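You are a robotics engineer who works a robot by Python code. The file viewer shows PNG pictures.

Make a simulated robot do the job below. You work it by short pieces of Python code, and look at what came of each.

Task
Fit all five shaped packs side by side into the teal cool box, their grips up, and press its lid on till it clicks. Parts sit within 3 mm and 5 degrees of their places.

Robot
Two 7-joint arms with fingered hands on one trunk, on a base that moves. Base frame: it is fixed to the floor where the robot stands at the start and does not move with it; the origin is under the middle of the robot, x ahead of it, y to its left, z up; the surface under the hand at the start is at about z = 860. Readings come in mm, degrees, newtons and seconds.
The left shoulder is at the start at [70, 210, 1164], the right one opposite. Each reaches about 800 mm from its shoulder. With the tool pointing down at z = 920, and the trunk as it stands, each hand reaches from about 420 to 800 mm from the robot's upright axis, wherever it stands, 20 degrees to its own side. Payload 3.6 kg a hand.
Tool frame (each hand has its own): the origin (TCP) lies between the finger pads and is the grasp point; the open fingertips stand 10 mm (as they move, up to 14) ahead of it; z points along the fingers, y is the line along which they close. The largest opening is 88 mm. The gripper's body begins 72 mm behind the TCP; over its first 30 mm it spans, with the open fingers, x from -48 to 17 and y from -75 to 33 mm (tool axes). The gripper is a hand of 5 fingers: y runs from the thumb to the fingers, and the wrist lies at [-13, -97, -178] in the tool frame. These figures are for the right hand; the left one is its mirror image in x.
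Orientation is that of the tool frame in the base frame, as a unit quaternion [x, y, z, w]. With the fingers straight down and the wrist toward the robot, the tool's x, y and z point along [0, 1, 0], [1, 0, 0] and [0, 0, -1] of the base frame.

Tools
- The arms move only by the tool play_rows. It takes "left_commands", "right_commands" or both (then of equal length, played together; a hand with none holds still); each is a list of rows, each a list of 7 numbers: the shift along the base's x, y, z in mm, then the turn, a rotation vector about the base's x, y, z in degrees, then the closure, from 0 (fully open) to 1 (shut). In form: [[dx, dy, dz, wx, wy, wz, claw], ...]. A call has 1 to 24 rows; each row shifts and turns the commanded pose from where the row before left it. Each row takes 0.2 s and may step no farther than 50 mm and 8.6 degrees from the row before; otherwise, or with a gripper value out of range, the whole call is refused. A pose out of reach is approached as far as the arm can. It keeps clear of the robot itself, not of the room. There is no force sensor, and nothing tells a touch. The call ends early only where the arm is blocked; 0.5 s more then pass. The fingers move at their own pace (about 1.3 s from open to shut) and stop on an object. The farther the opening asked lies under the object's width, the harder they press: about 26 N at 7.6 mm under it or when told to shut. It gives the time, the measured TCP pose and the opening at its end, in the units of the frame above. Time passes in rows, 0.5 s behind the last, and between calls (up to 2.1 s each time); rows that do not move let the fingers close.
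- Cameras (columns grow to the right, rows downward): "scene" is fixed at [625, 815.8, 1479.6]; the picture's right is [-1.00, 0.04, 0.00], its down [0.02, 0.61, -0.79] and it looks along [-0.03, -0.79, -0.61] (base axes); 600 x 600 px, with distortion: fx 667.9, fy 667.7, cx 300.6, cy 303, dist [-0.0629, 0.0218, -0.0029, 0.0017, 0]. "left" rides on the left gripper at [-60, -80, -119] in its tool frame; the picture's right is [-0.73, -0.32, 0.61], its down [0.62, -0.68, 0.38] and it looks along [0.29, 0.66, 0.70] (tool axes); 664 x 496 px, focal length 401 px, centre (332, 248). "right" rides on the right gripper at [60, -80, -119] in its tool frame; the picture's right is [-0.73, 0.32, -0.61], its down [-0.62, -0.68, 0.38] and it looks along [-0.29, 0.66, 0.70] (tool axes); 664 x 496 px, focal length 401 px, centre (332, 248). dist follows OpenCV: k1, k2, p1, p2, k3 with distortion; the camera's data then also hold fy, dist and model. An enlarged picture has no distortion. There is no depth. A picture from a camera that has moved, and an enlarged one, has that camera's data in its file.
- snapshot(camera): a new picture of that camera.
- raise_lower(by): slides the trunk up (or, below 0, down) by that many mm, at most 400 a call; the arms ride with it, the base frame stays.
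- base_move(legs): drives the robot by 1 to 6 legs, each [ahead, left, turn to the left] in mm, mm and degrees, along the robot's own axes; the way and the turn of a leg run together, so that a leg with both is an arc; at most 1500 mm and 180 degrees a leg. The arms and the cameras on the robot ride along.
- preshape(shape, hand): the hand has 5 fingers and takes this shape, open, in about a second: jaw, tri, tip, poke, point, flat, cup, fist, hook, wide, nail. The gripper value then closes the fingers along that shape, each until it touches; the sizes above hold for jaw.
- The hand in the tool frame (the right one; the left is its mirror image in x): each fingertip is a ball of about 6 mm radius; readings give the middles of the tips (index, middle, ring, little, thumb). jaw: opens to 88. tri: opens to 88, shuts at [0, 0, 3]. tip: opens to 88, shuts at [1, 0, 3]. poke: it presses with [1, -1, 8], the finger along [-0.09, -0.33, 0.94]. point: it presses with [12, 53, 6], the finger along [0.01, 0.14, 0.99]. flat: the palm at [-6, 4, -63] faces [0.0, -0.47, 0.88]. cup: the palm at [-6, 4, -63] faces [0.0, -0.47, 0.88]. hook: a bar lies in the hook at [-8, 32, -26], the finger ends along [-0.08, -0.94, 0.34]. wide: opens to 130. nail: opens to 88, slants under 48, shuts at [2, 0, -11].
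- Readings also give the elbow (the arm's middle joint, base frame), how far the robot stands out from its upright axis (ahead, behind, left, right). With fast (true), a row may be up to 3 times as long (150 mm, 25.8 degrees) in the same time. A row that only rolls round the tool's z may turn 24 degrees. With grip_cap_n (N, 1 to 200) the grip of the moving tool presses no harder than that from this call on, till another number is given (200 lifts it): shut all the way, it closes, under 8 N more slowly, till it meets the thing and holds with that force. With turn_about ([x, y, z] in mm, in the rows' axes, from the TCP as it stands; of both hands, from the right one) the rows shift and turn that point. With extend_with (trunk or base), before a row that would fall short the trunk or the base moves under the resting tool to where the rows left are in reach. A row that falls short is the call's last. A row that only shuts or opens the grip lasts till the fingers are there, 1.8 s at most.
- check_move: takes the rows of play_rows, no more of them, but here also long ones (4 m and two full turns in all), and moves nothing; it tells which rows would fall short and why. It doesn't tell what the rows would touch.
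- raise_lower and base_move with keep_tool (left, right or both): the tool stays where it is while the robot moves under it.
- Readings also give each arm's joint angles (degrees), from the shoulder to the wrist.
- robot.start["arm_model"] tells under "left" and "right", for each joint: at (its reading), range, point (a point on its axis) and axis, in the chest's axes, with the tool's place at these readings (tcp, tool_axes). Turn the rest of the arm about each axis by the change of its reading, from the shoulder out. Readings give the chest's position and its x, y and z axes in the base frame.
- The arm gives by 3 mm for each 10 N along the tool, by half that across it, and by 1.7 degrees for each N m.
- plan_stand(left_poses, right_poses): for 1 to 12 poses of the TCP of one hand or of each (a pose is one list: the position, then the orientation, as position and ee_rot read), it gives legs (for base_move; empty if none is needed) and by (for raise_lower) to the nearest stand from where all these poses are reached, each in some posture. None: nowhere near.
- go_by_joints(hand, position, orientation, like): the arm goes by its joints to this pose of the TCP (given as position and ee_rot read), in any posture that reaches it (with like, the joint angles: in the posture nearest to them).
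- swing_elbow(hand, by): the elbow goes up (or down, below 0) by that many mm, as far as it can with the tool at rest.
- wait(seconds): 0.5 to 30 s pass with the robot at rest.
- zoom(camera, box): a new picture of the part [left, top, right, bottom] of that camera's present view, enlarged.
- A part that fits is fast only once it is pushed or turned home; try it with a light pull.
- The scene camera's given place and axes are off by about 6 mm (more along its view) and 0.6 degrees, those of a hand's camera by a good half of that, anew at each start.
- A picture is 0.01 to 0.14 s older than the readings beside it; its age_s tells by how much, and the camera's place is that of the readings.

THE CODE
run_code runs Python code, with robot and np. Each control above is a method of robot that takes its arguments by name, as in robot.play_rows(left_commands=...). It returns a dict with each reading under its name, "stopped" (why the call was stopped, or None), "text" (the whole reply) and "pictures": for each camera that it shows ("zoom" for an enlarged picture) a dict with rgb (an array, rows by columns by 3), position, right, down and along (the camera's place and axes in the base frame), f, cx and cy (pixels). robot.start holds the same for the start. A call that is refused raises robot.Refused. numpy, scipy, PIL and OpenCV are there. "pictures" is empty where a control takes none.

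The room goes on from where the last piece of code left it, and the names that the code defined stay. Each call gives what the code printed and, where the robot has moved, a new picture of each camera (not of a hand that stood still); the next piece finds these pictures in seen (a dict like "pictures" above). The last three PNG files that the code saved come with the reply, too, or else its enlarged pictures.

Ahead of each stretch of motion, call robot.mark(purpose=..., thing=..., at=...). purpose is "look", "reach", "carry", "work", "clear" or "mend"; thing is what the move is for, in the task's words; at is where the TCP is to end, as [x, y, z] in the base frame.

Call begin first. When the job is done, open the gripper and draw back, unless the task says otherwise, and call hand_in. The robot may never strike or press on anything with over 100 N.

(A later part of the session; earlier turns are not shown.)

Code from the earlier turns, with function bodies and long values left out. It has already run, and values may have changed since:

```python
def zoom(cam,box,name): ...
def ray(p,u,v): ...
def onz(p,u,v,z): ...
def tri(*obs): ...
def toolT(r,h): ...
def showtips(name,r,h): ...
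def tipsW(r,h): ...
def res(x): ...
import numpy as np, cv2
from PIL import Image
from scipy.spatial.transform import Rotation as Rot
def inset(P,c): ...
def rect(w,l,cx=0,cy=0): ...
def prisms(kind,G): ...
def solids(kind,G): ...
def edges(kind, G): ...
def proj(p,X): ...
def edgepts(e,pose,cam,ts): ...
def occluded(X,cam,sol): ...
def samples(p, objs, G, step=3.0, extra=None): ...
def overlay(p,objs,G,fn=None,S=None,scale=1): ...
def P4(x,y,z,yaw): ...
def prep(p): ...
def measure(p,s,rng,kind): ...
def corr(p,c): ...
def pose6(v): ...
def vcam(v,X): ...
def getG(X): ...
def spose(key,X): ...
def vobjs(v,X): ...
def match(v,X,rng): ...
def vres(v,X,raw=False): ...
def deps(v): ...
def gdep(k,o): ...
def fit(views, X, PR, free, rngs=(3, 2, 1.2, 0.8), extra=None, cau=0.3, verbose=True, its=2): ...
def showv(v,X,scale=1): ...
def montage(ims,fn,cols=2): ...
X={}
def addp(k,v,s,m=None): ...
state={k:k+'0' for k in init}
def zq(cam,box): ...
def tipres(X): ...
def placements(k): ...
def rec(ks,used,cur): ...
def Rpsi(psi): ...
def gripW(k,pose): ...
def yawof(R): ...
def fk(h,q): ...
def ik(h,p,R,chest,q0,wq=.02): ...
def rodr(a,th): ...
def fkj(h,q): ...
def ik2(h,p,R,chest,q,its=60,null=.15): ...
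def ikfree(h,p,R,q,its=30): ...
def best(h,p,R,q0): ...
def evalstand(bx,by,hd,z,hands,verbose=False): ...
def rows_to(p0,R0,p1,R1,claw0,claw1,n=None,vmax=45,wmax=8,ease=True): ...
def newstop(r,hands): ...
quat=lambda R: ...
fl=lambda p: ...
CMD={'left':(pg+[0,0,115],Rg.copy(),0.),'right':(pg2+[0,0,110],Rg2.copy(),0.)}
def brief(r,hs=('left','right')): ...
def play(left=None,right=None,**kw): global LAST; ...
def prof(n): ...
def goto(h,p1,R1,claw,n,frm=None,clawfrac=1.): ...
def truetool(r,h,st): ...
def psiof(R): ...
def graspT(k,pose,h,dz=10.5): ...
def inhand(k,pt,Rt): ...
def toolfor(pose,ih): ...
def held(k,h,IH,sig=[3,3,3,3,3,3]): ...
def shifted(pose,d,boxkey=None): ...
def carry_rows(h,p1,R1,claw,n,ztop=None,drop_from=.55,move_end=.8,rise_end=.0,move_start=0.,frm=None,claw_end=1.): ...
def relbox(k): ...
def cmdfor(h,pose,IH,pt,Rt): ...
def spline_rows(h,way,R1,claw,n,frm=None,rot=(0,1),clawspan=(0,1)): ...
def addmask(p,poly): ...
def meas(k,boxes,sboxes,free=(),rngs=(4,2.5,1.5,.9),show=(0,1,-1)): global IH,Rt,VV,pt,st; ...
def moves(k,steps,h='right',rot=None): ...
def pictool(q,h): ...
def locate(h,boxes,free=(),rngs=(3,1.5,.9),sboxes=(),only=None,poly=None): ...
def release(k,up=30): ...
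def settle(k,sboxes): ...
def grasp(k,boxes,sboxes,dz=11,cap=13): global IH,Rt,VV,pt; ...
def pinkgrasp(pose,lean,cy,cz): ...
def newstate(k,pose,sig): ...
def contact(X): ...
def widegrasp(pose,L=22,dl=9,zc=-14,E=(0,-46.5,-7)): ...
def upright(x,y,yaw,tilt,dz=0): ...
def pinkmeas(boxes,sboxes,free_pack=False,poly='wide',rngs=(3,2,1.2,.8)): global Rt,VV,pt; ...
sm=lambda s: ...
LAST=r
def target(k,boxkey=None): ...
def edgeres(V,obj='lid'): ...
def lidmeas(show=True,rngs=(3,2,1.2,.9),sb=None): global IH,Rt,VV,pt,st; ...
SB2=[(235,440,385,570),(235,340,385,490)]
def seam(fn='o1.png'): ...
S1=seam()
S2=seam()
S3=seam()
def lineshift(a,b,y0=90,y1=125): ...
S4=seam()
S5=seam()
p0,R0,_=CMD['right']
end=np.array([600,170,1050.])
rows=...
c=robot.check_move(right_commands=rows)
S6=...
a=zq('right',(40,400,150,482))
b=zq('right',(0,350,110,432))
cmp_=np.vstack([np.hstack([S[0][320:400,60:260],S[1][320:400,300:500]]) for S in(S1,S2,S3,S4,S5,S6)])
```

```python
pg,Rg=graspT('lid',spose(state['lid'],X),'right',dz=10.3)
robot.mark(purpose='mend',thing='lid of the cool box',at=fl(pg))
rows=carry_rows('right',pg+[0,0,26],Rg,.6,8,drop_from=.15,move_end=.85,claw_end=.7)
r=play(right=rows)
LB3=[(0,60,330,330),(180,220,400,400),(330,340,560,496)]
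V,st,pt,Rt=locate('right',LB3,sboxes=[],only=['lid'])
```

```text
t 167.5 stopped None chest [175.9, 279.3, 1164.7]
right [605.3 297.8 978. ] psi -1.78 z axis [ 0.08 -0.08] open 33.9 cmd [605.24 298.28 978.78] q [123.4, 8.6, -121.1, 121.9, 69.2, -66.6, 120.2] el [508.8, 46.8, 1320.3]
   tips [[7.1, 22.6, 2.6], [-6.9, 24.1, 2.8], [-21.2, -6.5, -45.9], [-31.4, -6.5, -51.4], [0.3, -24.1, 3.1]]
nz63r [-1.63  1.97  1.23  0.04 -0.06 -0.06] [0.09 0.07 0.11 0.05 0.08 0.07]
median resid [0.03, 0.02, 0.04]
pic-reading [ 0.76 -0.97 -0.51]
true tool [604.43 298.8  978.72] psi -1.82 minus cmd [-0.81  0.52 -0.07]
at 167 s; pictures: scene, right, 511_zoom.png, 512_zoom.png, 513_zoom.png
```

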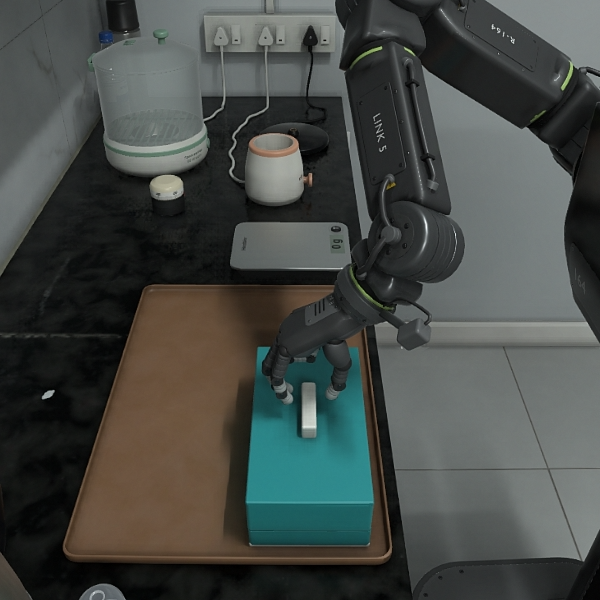

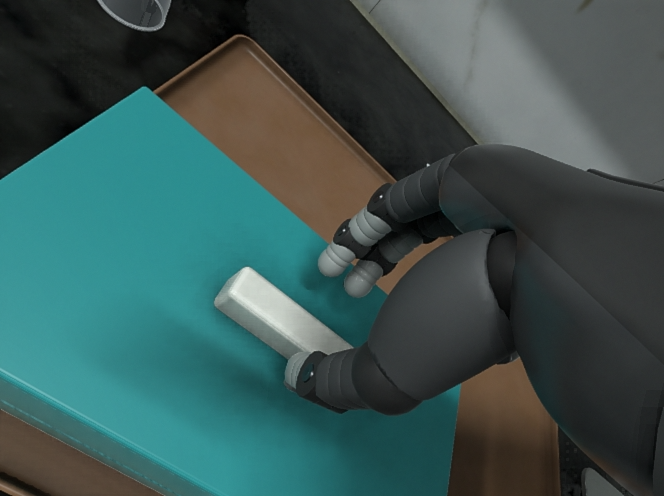

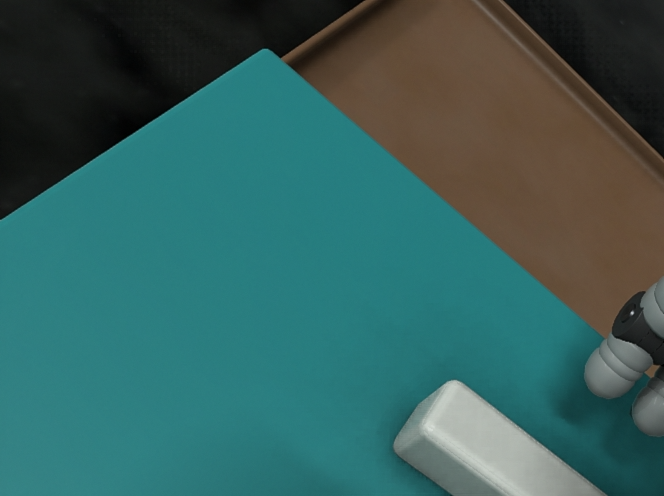

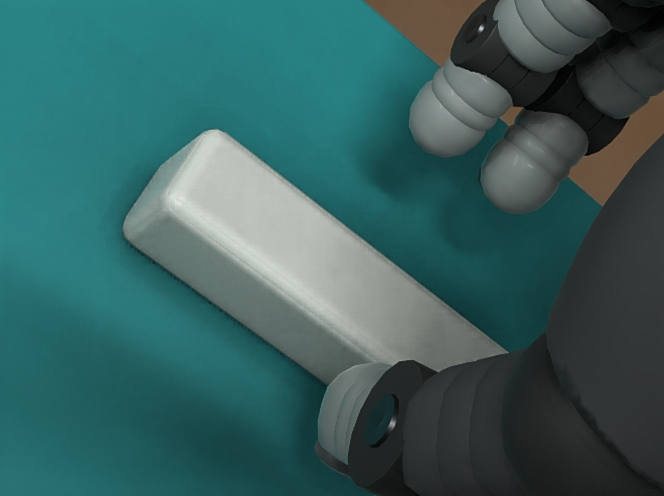

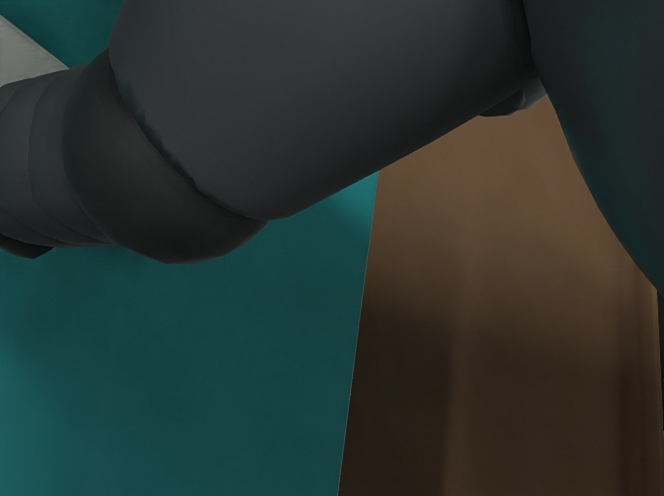

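```python
tgt=CMD['right'][0]+(pg+Rg[:,1]*1.5-pt)
r=play(right=goto('right',tgt,CMD['right'][1],.6,3)+[[0,0,0,0,0,0,.6],[0,0,0,0,0,0,1]],grip_cap_n=11)
IH=inhand('lid',*toolT(LAST,'right'))
lidmeas(show=False)
if 8<LAST['right_opening']<15:
    robot.mark(purpose='mend',thing='lid of the cool box',at=fl(pt+[0,0,13]))
    r=play(right=goto('right',CMD['right'][0]+[0,0,14],CMD['right'][1],1,4))
    lidmeas()
```

```text
t 170.3 stopped None chest [175.5, 279.2, 1164.7]
right [606.4 296.9 951.5] psi -1.78 z axis [0.08 0.08] open 9.8 cmd [607.56 297.72 952.85] q [119.8, 7.5, -123.3, 121.2, 64.7, -66.4, 122.8] el [519.8, 50.7, 1301.3]
   tips [[7.3, 9.3, 2.1], [-7.4, 10.4, 3.6], [-20.6, -6.0, -49.0], [-30.0, -7.1, -53.9], [0.4, -14.2, 3.2]]
hand only  [605.13 298.35 941.61  -1.87  -0.02   0.17]
with scene [605.23 297.97 942.15  -1.88  -0.01   0.13] [0.06 0.27 0.25 0.04 0.08 0.14]
in hand [ 0.76 -1.19 10.02] change [-0.57  0.02  1.  ] [-0.19  0.03 -0.05] tool-cmd [-1.16 -0.55 -0.68]
lid off target [0.76 0.49 4.02] rot [-0.01  0.13 -0.17]
bottom corners off [[1.0, 0.3, 3.9], [1.0, 0.7, 4.1], [0.3, 0.3, 3.9], [0.3, 0.7, 4.2]]
t 171.6 stopped None chest [176.1, 279.3, 1164.7]
right [607.4 298.1 964.8] psi -1.78 z axis [ 0.08 -0.08] open 9.9 cmd [607.56 297.72 966.85] q [121.2, 8.4, -122.0, 121.4, 66.7, -66.7, 121.1] el [513.2, 42.4, 1308.2]
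   tips [[7.3, 9.3, 2.1], [-7.4, 10.4, 3.6], [-21.4, -4.7, -54.4], [-31.0, -4.9, -59.0], [0.4, -14.2, 3.2]]
hand only  [608.18 297.65 955.34  -2.47  -0.4   -0.26]
with scene [606.52 298.1  955.35  -2.57  -0.43  -0.25] [0.06 0.28 0.26 0.04 0.13 0.16]
in hand [ 0.59 -1.17 10.1 ] change [-0.16  0.02  0.09] [-0.37 -0.45  0.65] tool-cmd [ 0.11 -0.26 -1.4 ]
lid off target [ 2.04  0.67 17.21] rot [-0.43 -0.25 -0.86]
bottom corners off [[4.0, -0.6, 16.7], [4.0, 1.3, 16.1], [0.5, -0.6, 18.4], [0.5, 1.3, 17.8]]
at 172 s; pictures: scene, right, o1.png
```

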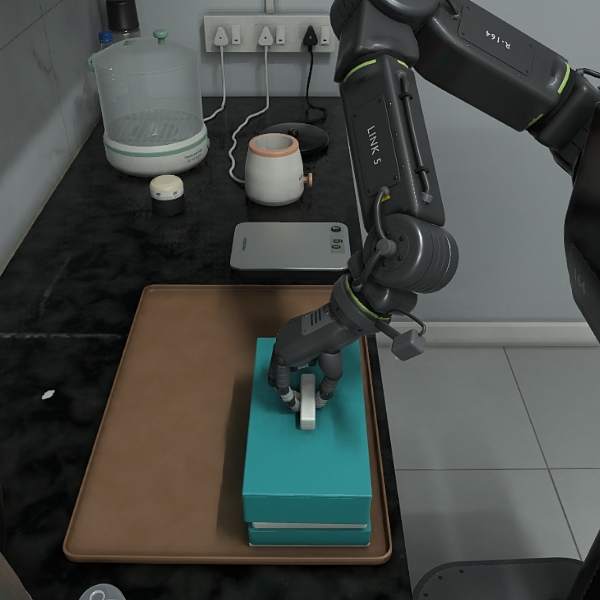

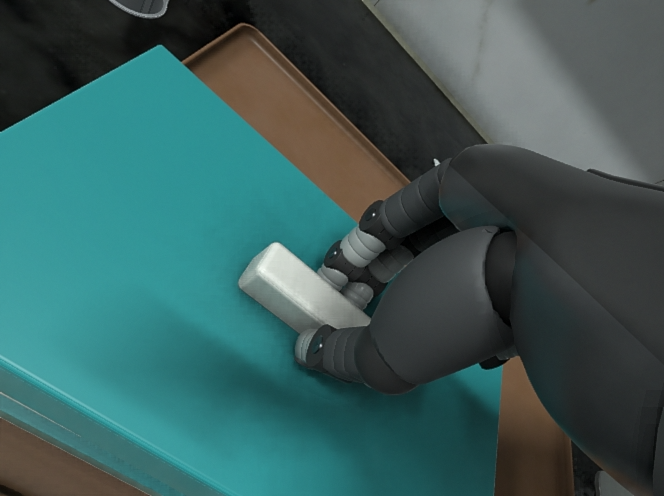

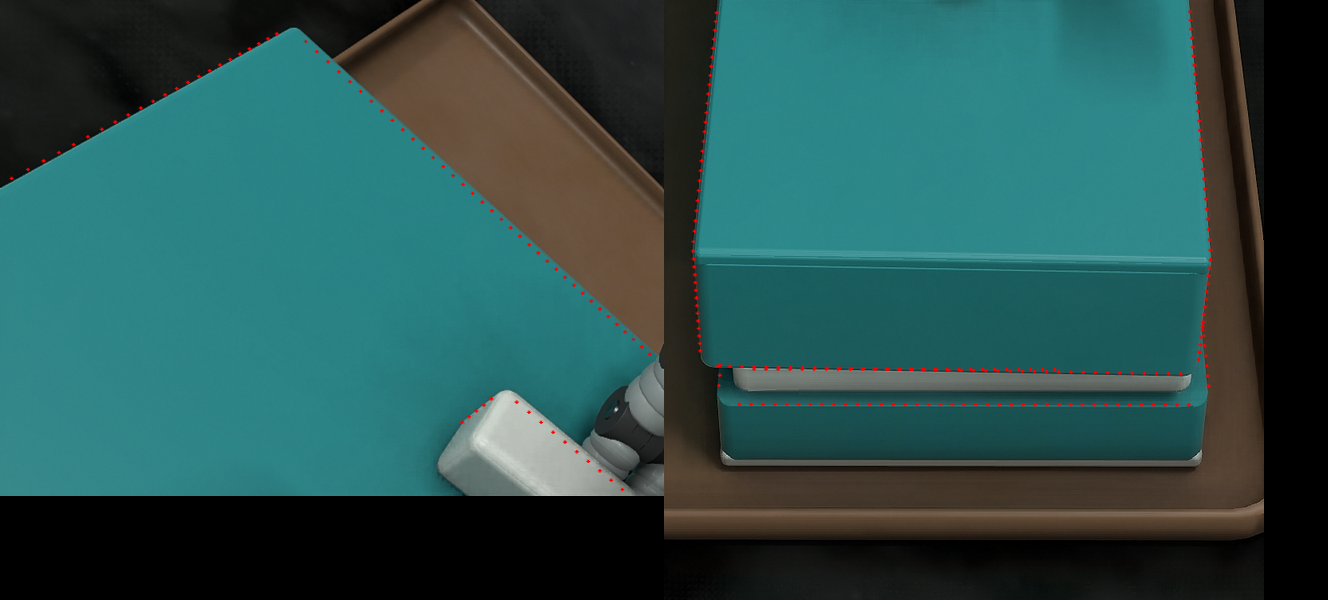

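```python
robot.mark(purpose='work',thing='lid of the cool box',at=fl(target('lid')[1]+[0,0,12.5]))
r=play(right=moves('lid',[([0.1,.1,15.2],3)]))
lidmeas()
d,w=relbox('lid')
if abs(d[0]-.1)<.5 and abs(d[1]-.2)<.6 and abs(w[2])<.2 and np.abs(w[:2]).max()<.7:
    r=play(right=moves('lid',[([0.1,.2,13.5],1),([0.1,.2,5.5],3)]))
    lidmeas()
```

```text
t 172.5 stopped None chest [176.1, 279.1, 1164.7]
right [605.1 297.  963.9] psi -1.13 z axis [0.09 0.57] open 9.9 cmd [605.65 297.15 964.82] q [121.0, 8.9, -122.1, 122.1, 65.9, -66.4, 121.4] el [515.5, 42.5, 1311.6]
   tips [[7.3, 9.3, 2.1], [-7.4, 10.4, 3.6], [-21.4, -4.7, -54.4], [-31.0, -4.9, -59.0], [0.4, -14.2, 3.2]]
hand only  [606.81 295.75 952.98  -2.    -0.26  -0.14]
with scene [604.69 297.11 953.91  -2.13  -0.23  -0.23] [0.06 0.27 0.26 0.04 0.13 0.15]
in hand [ 0.58 -1.18 10.1 ] change [-0.02 -0.01 -0.  ] [ 0.03 -0.17  0.05] tool-cmd [ 0.2  -0.72 -0.81]
lid off target [ 0.25 -0.38 15.78] rot [-0.23 -0.23 -0.42]
bottom corners off [[1.3, -1.0, 15.6], [1.3, -0.1, 15.1], [-0.4, -1.0, 16.5], [-0.4, -0.1, 16.0]]
lid off target [ 0.25 -0.38 15.78] rot [-0.23 -0.23 -0.42]
at 173 s; pictures: scene, o1.png
```

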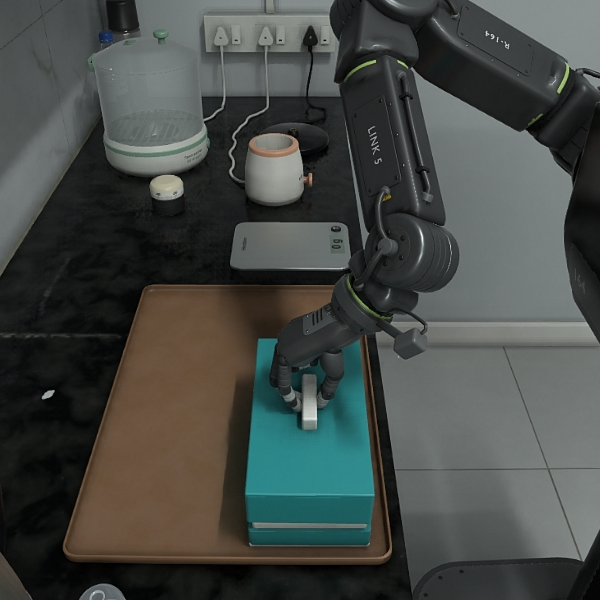

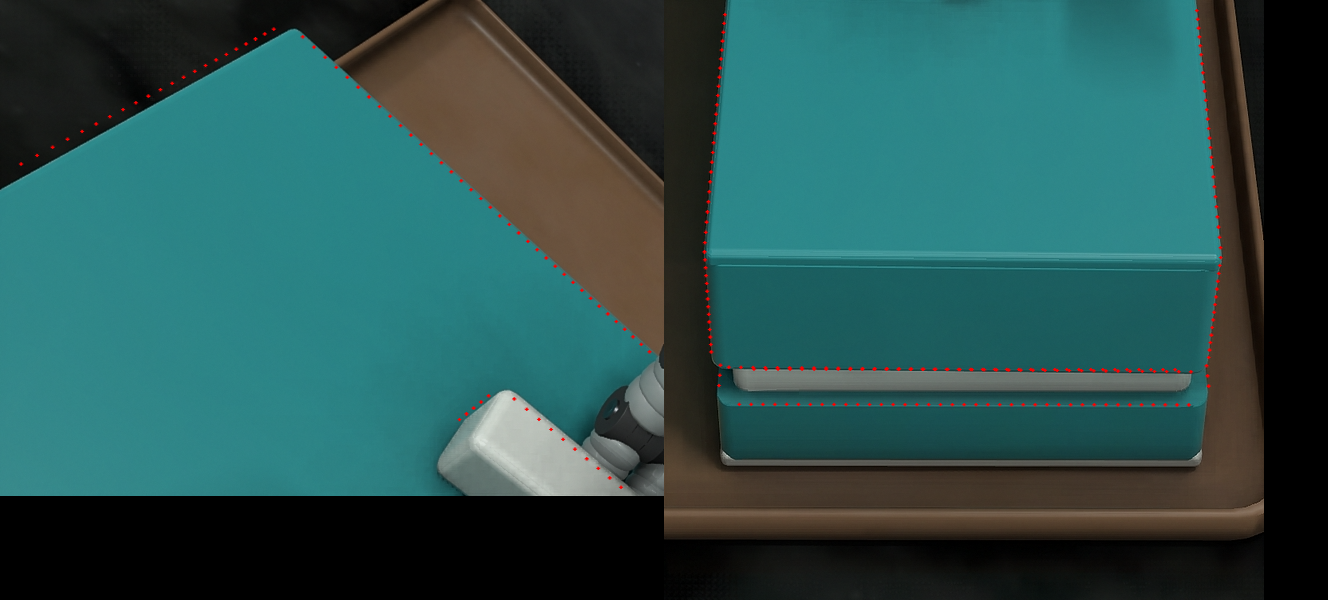

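```python
r=play(right=moves('lid',[([0.3,.4,14.5],2),([0.3,.4,5.8],3)]))
lidmeas()
S7=seam('o2.png')
```

```text
t 174.1 stopped None chest [176.3, 278.0, 1163.8]
right [606.2 296.6 953.3] psi -0.81 z axis [-0.4   0.73] open 9.0 cmd [605.77 297.9  954.83] q [120.3, 8.5, -123.1, 121.7, 64.9, -65.2, 121.7] el [514.1, 43.7, 1305.5]
   tips [[7.9, 9.4, 3.3], [-7.4, 10.4, 3.6], [-21.0, -3.7, -56.4], [-31.0, -4.9, -59.0], [0.4, -14.2, 3.2]]
hand only  [606.52 298.53 943.62  -1.38  -0.24   0.57]
with scene [605.13 298.23 943.95  -1.49  -0.26   0.51] [0.06 0.27 0.25 0.04 0.09 0.14]
in hand [ 0.86 -1.05 10.21] change [0.28 0.13 0.11] [ 0.25 -0.3  -0.1 ] tool-cmd [ 0.48 -0.67 -0.69]
lid off target [0.65 0.75 5.82] rot [-0.26  0.51  0.22]
bottom corners off [[-0.2, 0.8, 4.7], [-0.2, 0.3, 5.8], [0.7, 0.8, 5.8], [0.7, 0.3, 6.9]]
at 174 s; pictures: scene, right, o1.png, o2.png
```

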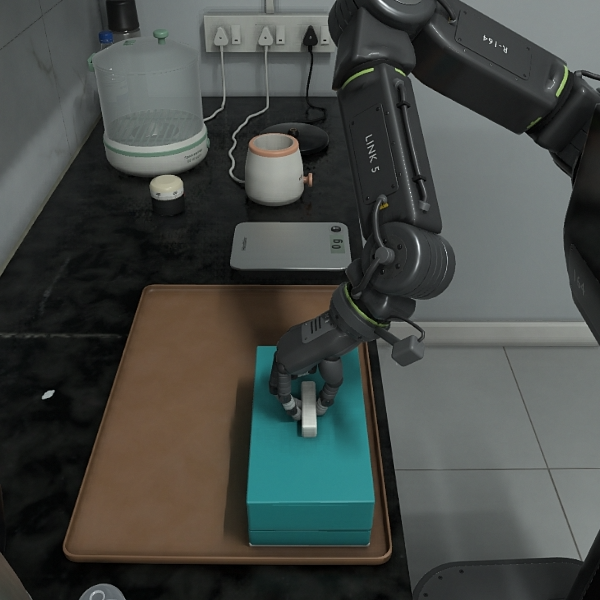

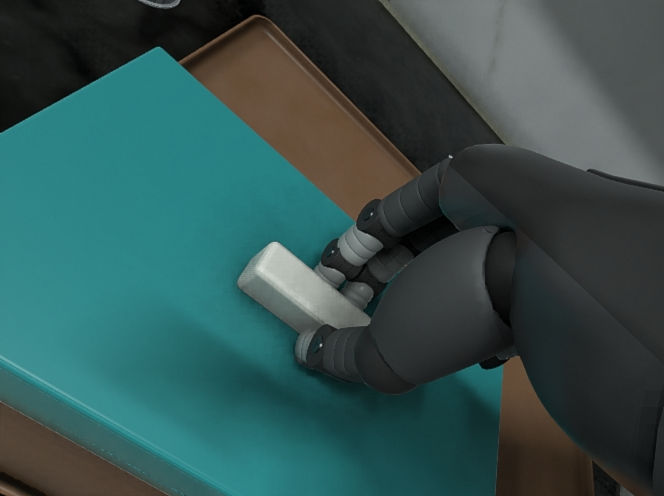

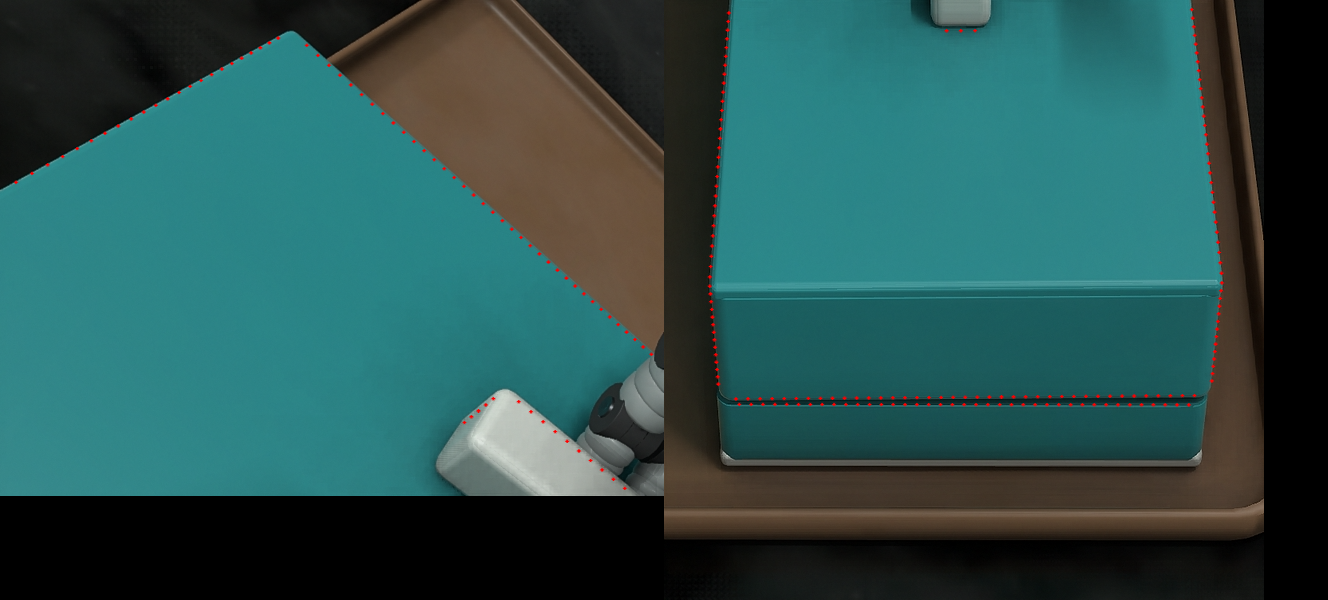

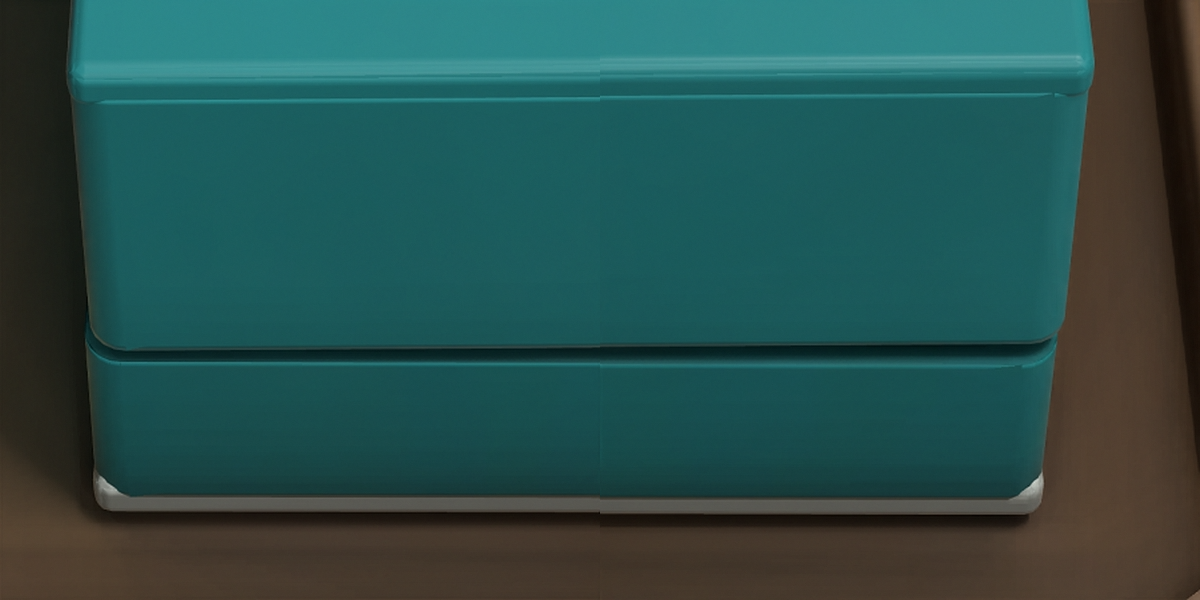

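```python
Rn=Rot.from_euler('z',-.3,degrees=True).as_matrix()@CMD['right'][1]
r=play(right=goto('right',CMD['right'][0]+[-.2,-.2,-19],Rn,1,7)+[[0,0,0,0,0,0,1]]*2)
lidmeas(show=False)
S8=seam();print(lineshift(S3,S8,80,125))
```

```text
t 175.9 stopped None chest [173.2, 279.1, 1165.2]
right [605.8 298.  949.9] psi -0.97 z axis [-0.4   1.06] open 10.6 cmd [605.57 297.7  935.83] q [116.5, 9.8, -121.3, 120.9, 62.6, -67.7, 120.6] el [526.8, 37.7, 1287.1]
   tips [[6.7, 10.8, 2.9], [-7.4, 10.4, 3.6], [-21.0, -3.7, -56.4], [-31.0, -4.9, -59.0], [-1.4, -14.4, 3.1]]
hand only  [606.32 297.76 941.39  -1.51  -0.05   0.18]
with scene [604.85 298.21 940.95  -1.59  -0.     0.13] [0.06 0.27 0.25 0.04 0.08 0.14]
in hand [-0.1  -0.83  9.37] change [-0.96  0.22 -0.84] [-0.23 -0.18  0.03] tool-cmd [ 0.16  0.42 14.49]
lid off target [0.38 0.72 2.82] rot [-0.    0.13  0.12]
bottom corners off [[0.0, 0.9, 2.7], [0.0, 0.6, 2.9], [0.5, 0.9, 2.7], [0.5, 0.6, 3.0]]
[(np.float64(110.8), np.float64(113.3)), (np.float64(113.9), np.float64(112.4))]
at 176 s; pictures: scene, right, left, o1.png
```

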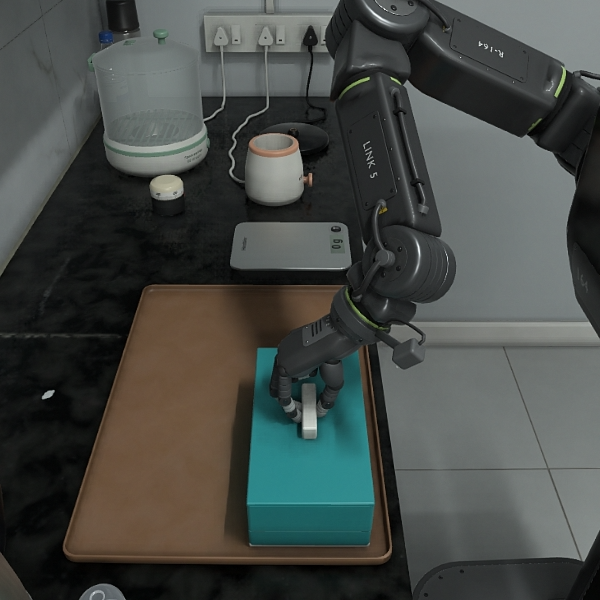

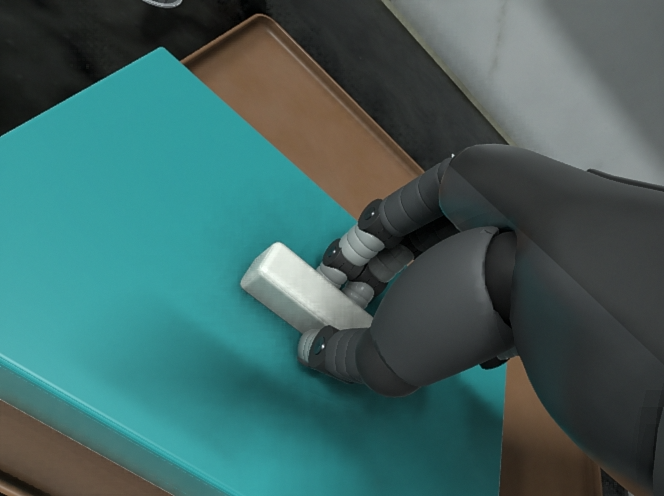

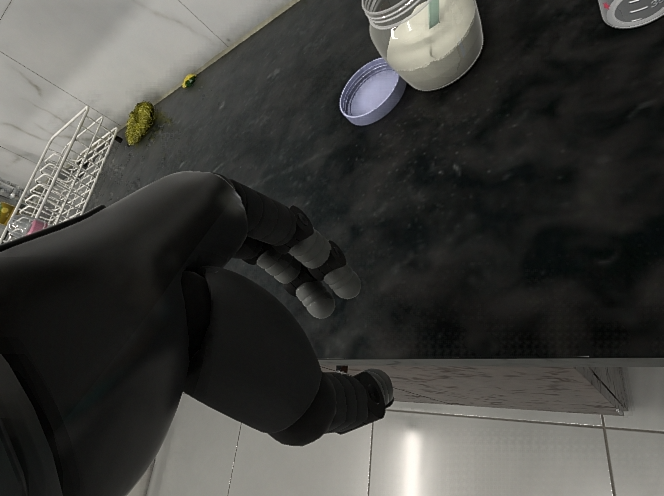

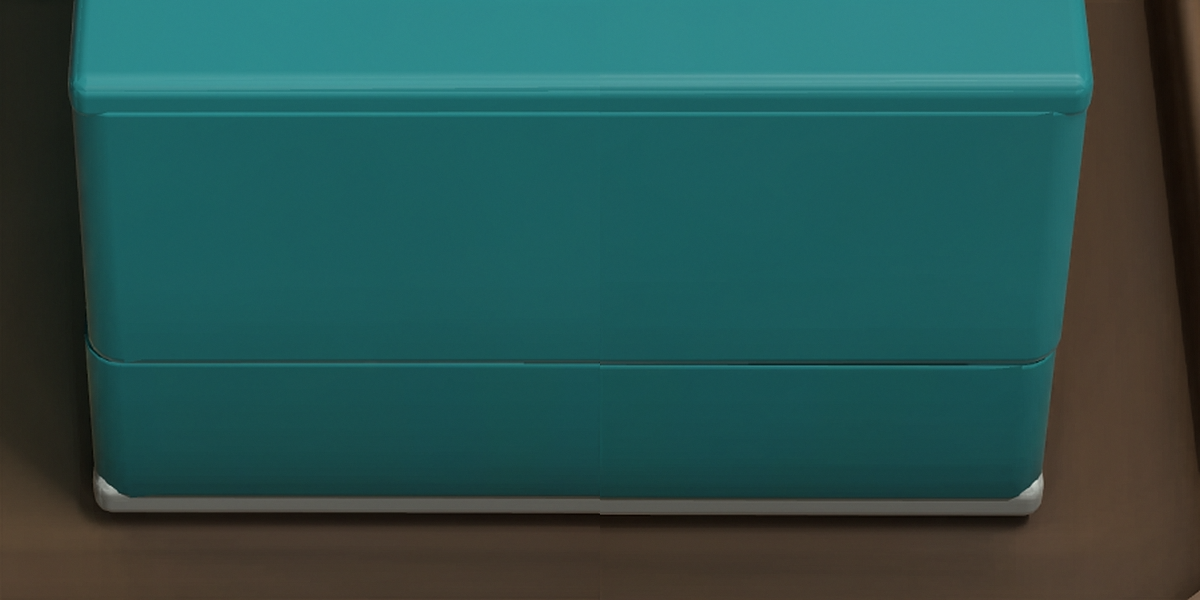

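```python
r=play(right=goto('right',CMD['right'][0]+[0,0,18.5],CMD['right'][1],1,6)+[[0,0,0,0,0,0,1]])
lidmeas(show=False)
S9=seam();print(lineshift(S8,S9,80,125))
```

```text
t 177.4 stopped None chest [178.0, 278.6, 1164.2]
right [606.  297.3 951.1] psi -0.81 z axis [-0.64  0.65] open 9.8 cmd [605.57 297.7  954.33] q [116.9, 10.0, -120.7, 121.6, 63.3, -68.5, 120.3] el [523.5, 35.3, 1291.4]
   tips [[6.7, 10.8, 2.9], [-7.4, 10.4, 3.6], [-21.0, -3.7, -56.4], [-31.0, -4.9, -59.0], [-0.2, -13.7, 3.3]]
hand only  [605.46 297.53 940.67  -1.6   -0.02   0.27]
with scene [604.86 298.12 940.92  -1.6    0.01   0.18] [0.06 0.27 0.25 0.04 0.09 0.14]
in hand [ 0.41 -1.06 10.39] change [ 0.51 -0.23  1.01] [-0.2   0.52  0.04] tool-cmd [ 0.44 -0.12 -3.04]
lid off target [0.39 0.63 2.79] rot [0.01 0.18 0.12]
bottom corners off [[0.0, 0.8, 2.6], [0.0, 0.5, 3.0], [0.5, 0.8, 2.6], [0.5, 0.5, 3.0]]
[(np.float64(113.3), np.float64(113.0)), (np.float64(112.4), np.float64(112.0))]
at 177 s; pictures: scene, left, o1.png
```

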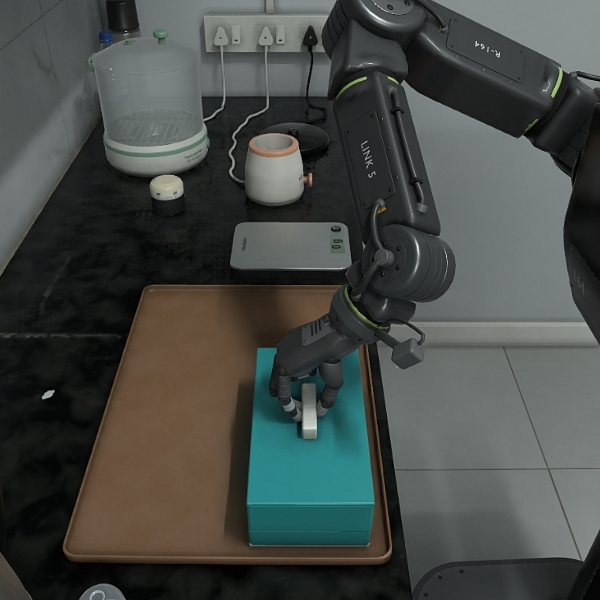

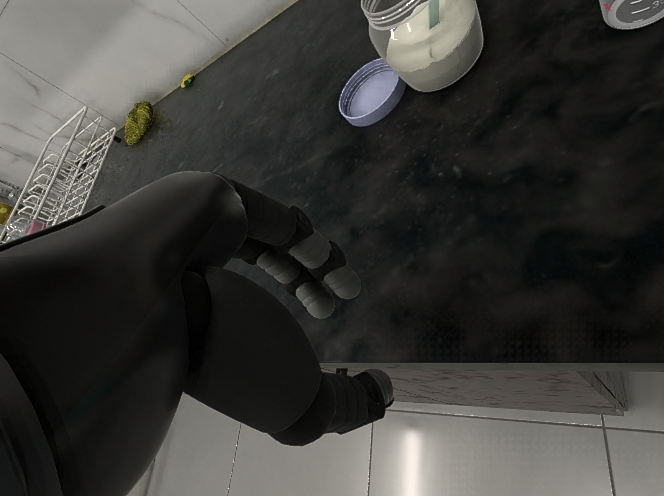

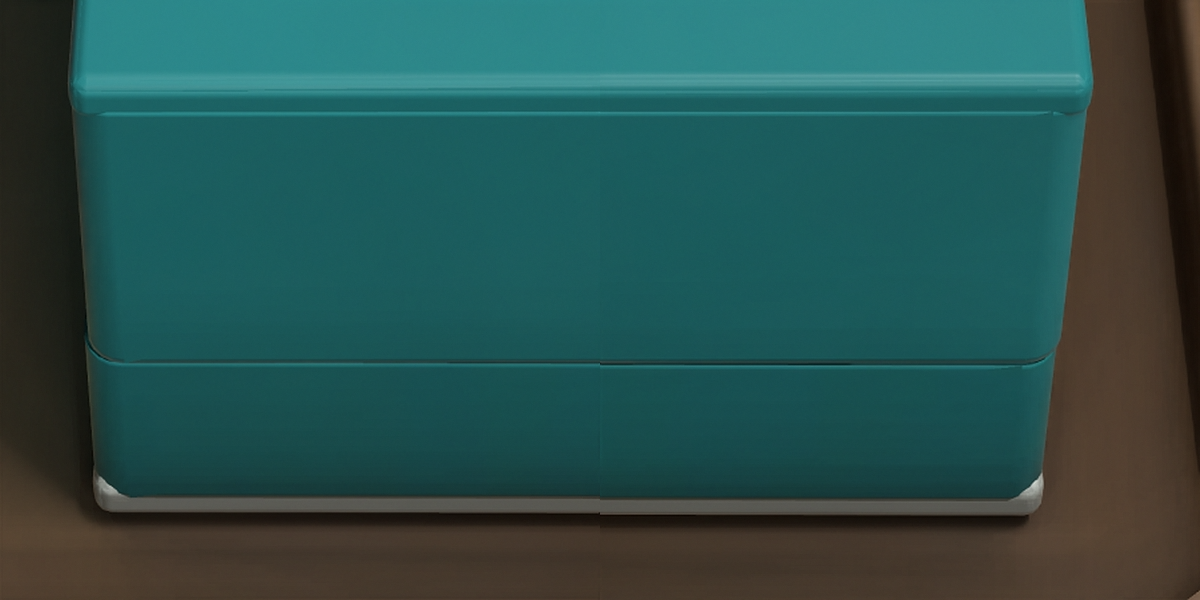

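```python
robot.mark(purpose='clear',thing='lid of the cool box',at=[600,170,1050])
play(right=[[0,0,-2.5,0,0,0,1],[0,0,-2.0,0,0,0,1],[0,0,0,0,0,0,0.55]])
S10=seam('o1.png'); print(lineshift(S8,S10,80,125))
print(CMD['right'][0], LAST['right_position'], LAST['right_opening'])
```

```text
t 180.3 stopped None chest [175.8, 279.1, 1163.7]
right [605.5 297.4 948.3] psi -0.81 z axis [-0.32  0.65] open 37.5 cmd [605.57 297.7  949.83] q [116.6, 10.0, -120.9, 121.6, 62.7, -68.5, 120.6] el [526.1, 37.5, 1286.2]
   tips [[6.9, 23.8, 2.4], [-6.8, 24.0, 2.9], [-21.0, -5.8, -47.1], [-30.8, -6.3, -51.4], [-0.3, -28.1, 2.3]]
[(np.float64(113.3), np.float64(113.1)), (np.float64(112.4), np.float64(112.2))]
[605.57 297.7  949.83] [605.5, 297.4, 948.3] 37.5
at 180 s; pictures: scene, right, o1.png
```

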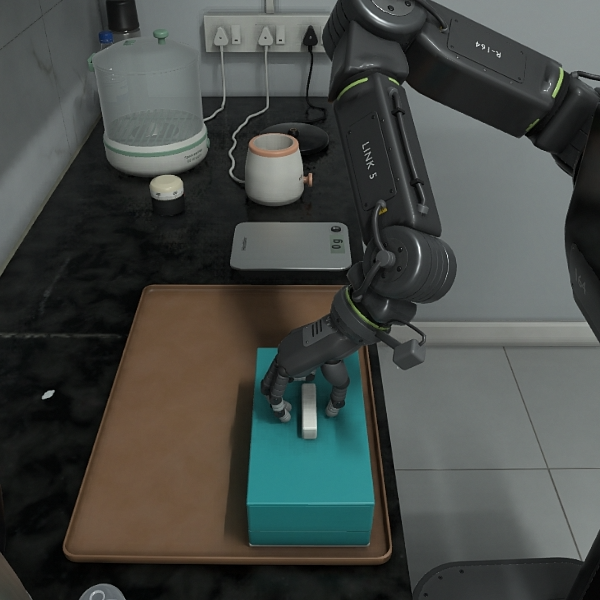

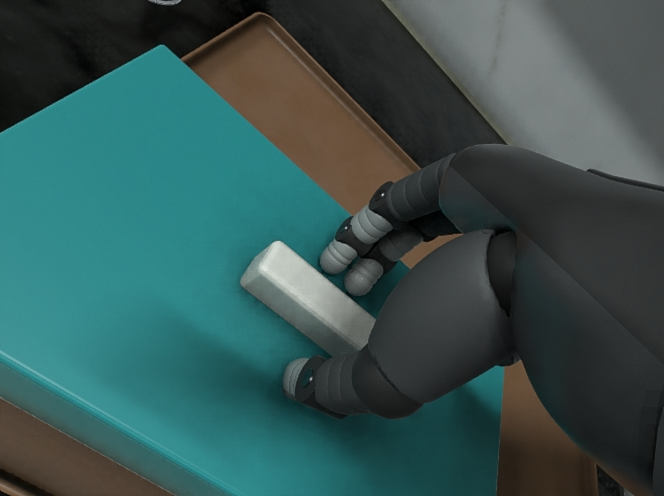

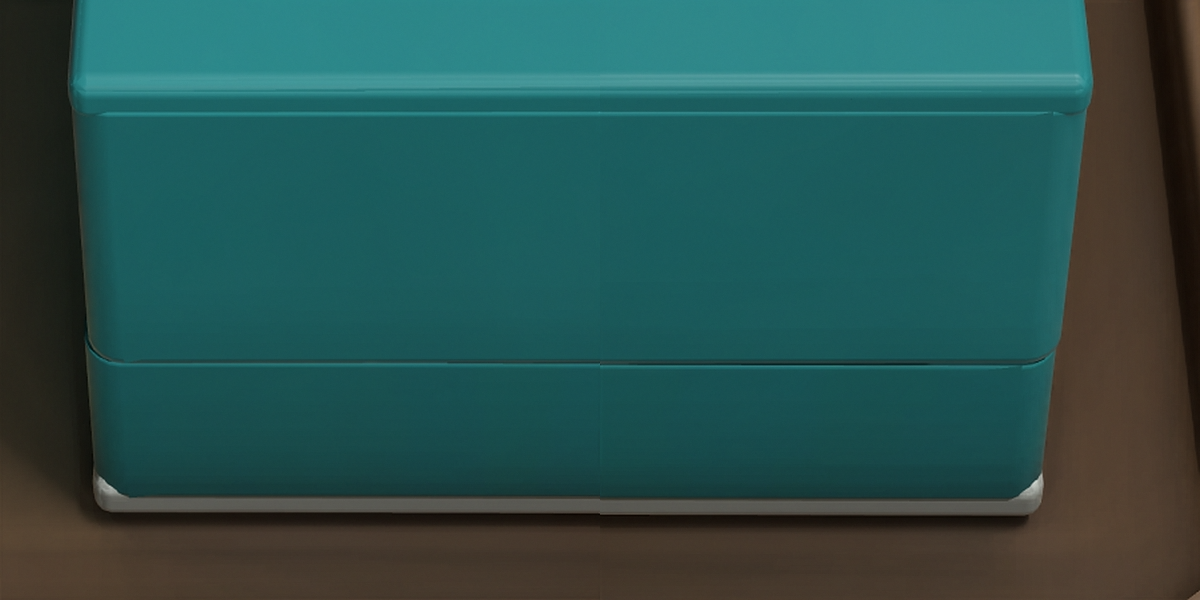

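```python
p0=CMD['right'][0].copy()
rows=spline_rows('right',[p0+np.array([0,-4,35]),[600,170,1050]],Rpsi(10),0.55,7,rot=(.3,1),clawspan=(.2,1))
print(np.round(rows,1))
play(right=rows)
S11=seam('o1.png'); print(lineshift(S8,S11,80,125))
z=zq('scene',(220,330,420,570))
from PIL import Image
Image.fromarray(z['rgb']).save('o2.png')
```

```text
[[  0.   -0.8  15.6  -0.   -0.    0.    0.6]
 [ -0.1  -4.7  23.6  -0.   -0.    0.    0.6]
 [ -0.6 -15.9  22.3  -0.1  -0.1   1.6   0.6]
 [ -1.2 -27.2  16.7  -0.1  -0.1   2.4   0.6]
 [ -1.5 -32.3  11.1  -0.1  -0.1   2.6   0.6]
 [ -1.3 -28.9   7.   -0.1  -0.1   2.4   0.6]
 [ -0.8 -17.9   3.9  -0.1  -0.1   1.8   0.6]]
t 182.4 stopped None chest [175.7, 278.9, 1164.6]
right [ 601.9  171.1 1047.9] psi 9.98 z axis [0.07 0.09] open 39.9 cmd [ 600.  170. 1050.] q [133.6, 43.8, -122.2, 136.0, 72.6, -61.4, 86.5] el [427.0, -128.3, 1320.1]
   tips [[7.3, 25.9, 3.1], [-7.0, 25.8, 3.6], [-21.0, -5.8, -47.1], [-30.8, -6.3, -51.4], [0.0, -27.0, 2.0]]
[(np.float64(113.3), np.float64(113.1)), (np.float64(112.4), np.float64(112.1))]
at 182 s; pictures: scene, right, o1.png, o2.png
```

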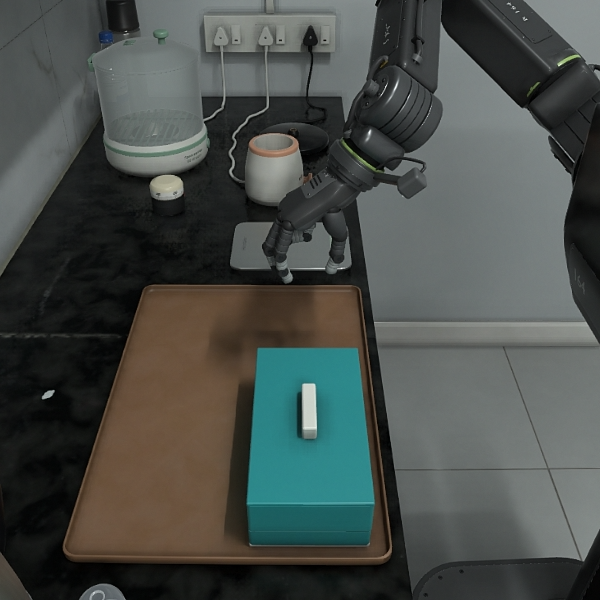

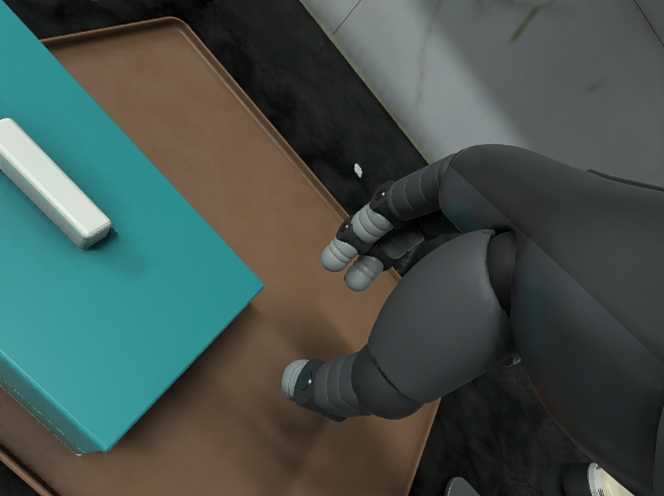

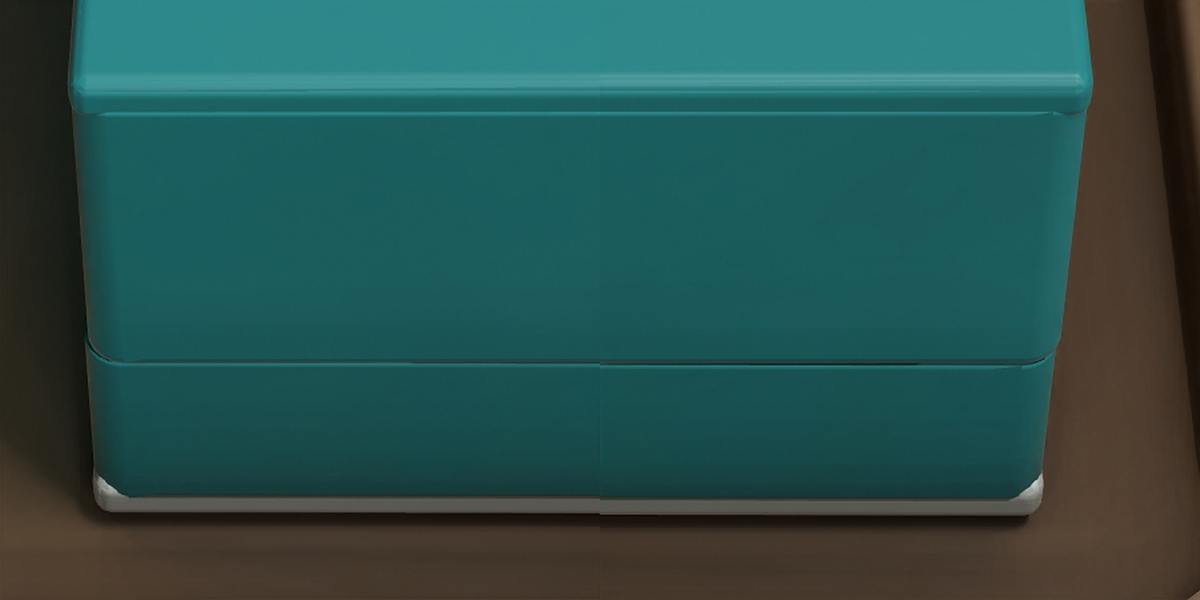

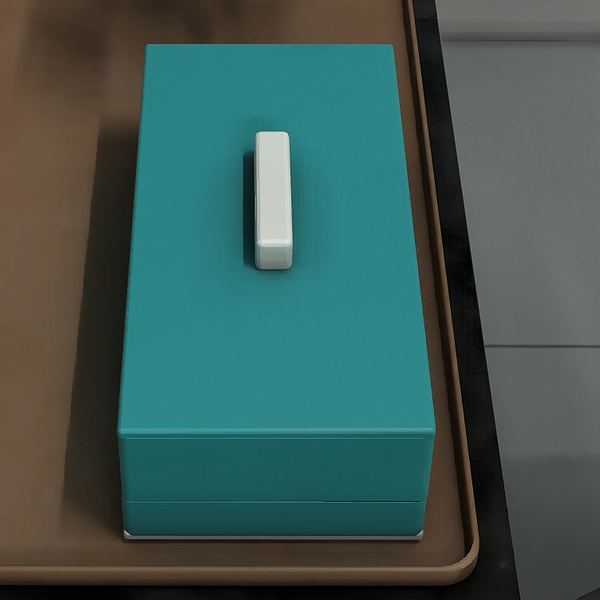

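```python
S12=seam('o1.png'); print(lineshift(S8,S12,80,125))
print([float(np.abs(a.astype(float)-b.astype(float)).mean()) for a,b in zip(S8,S12)])
```

```text
[(np.float64(113.3), np.float64(113.1)), (np.float64(112.4), np.float64(112.1))]
[1.041225, 1.0036324074074074]
at 182 s; pictures: o1.png
```

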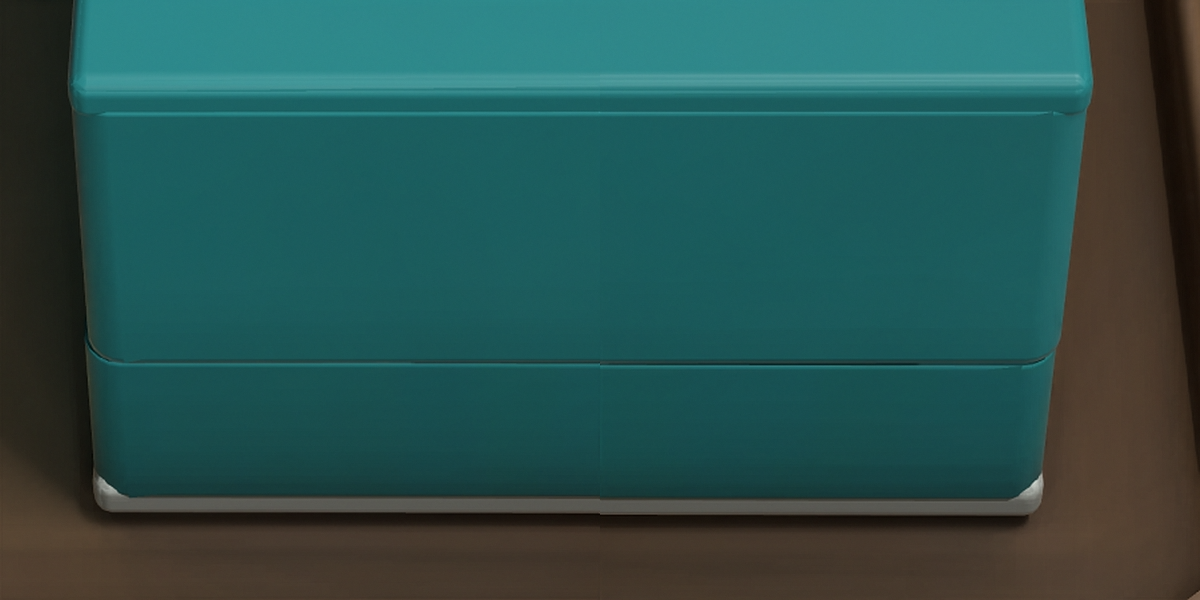

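Request:
hand_in()

```text
Handed in.
```

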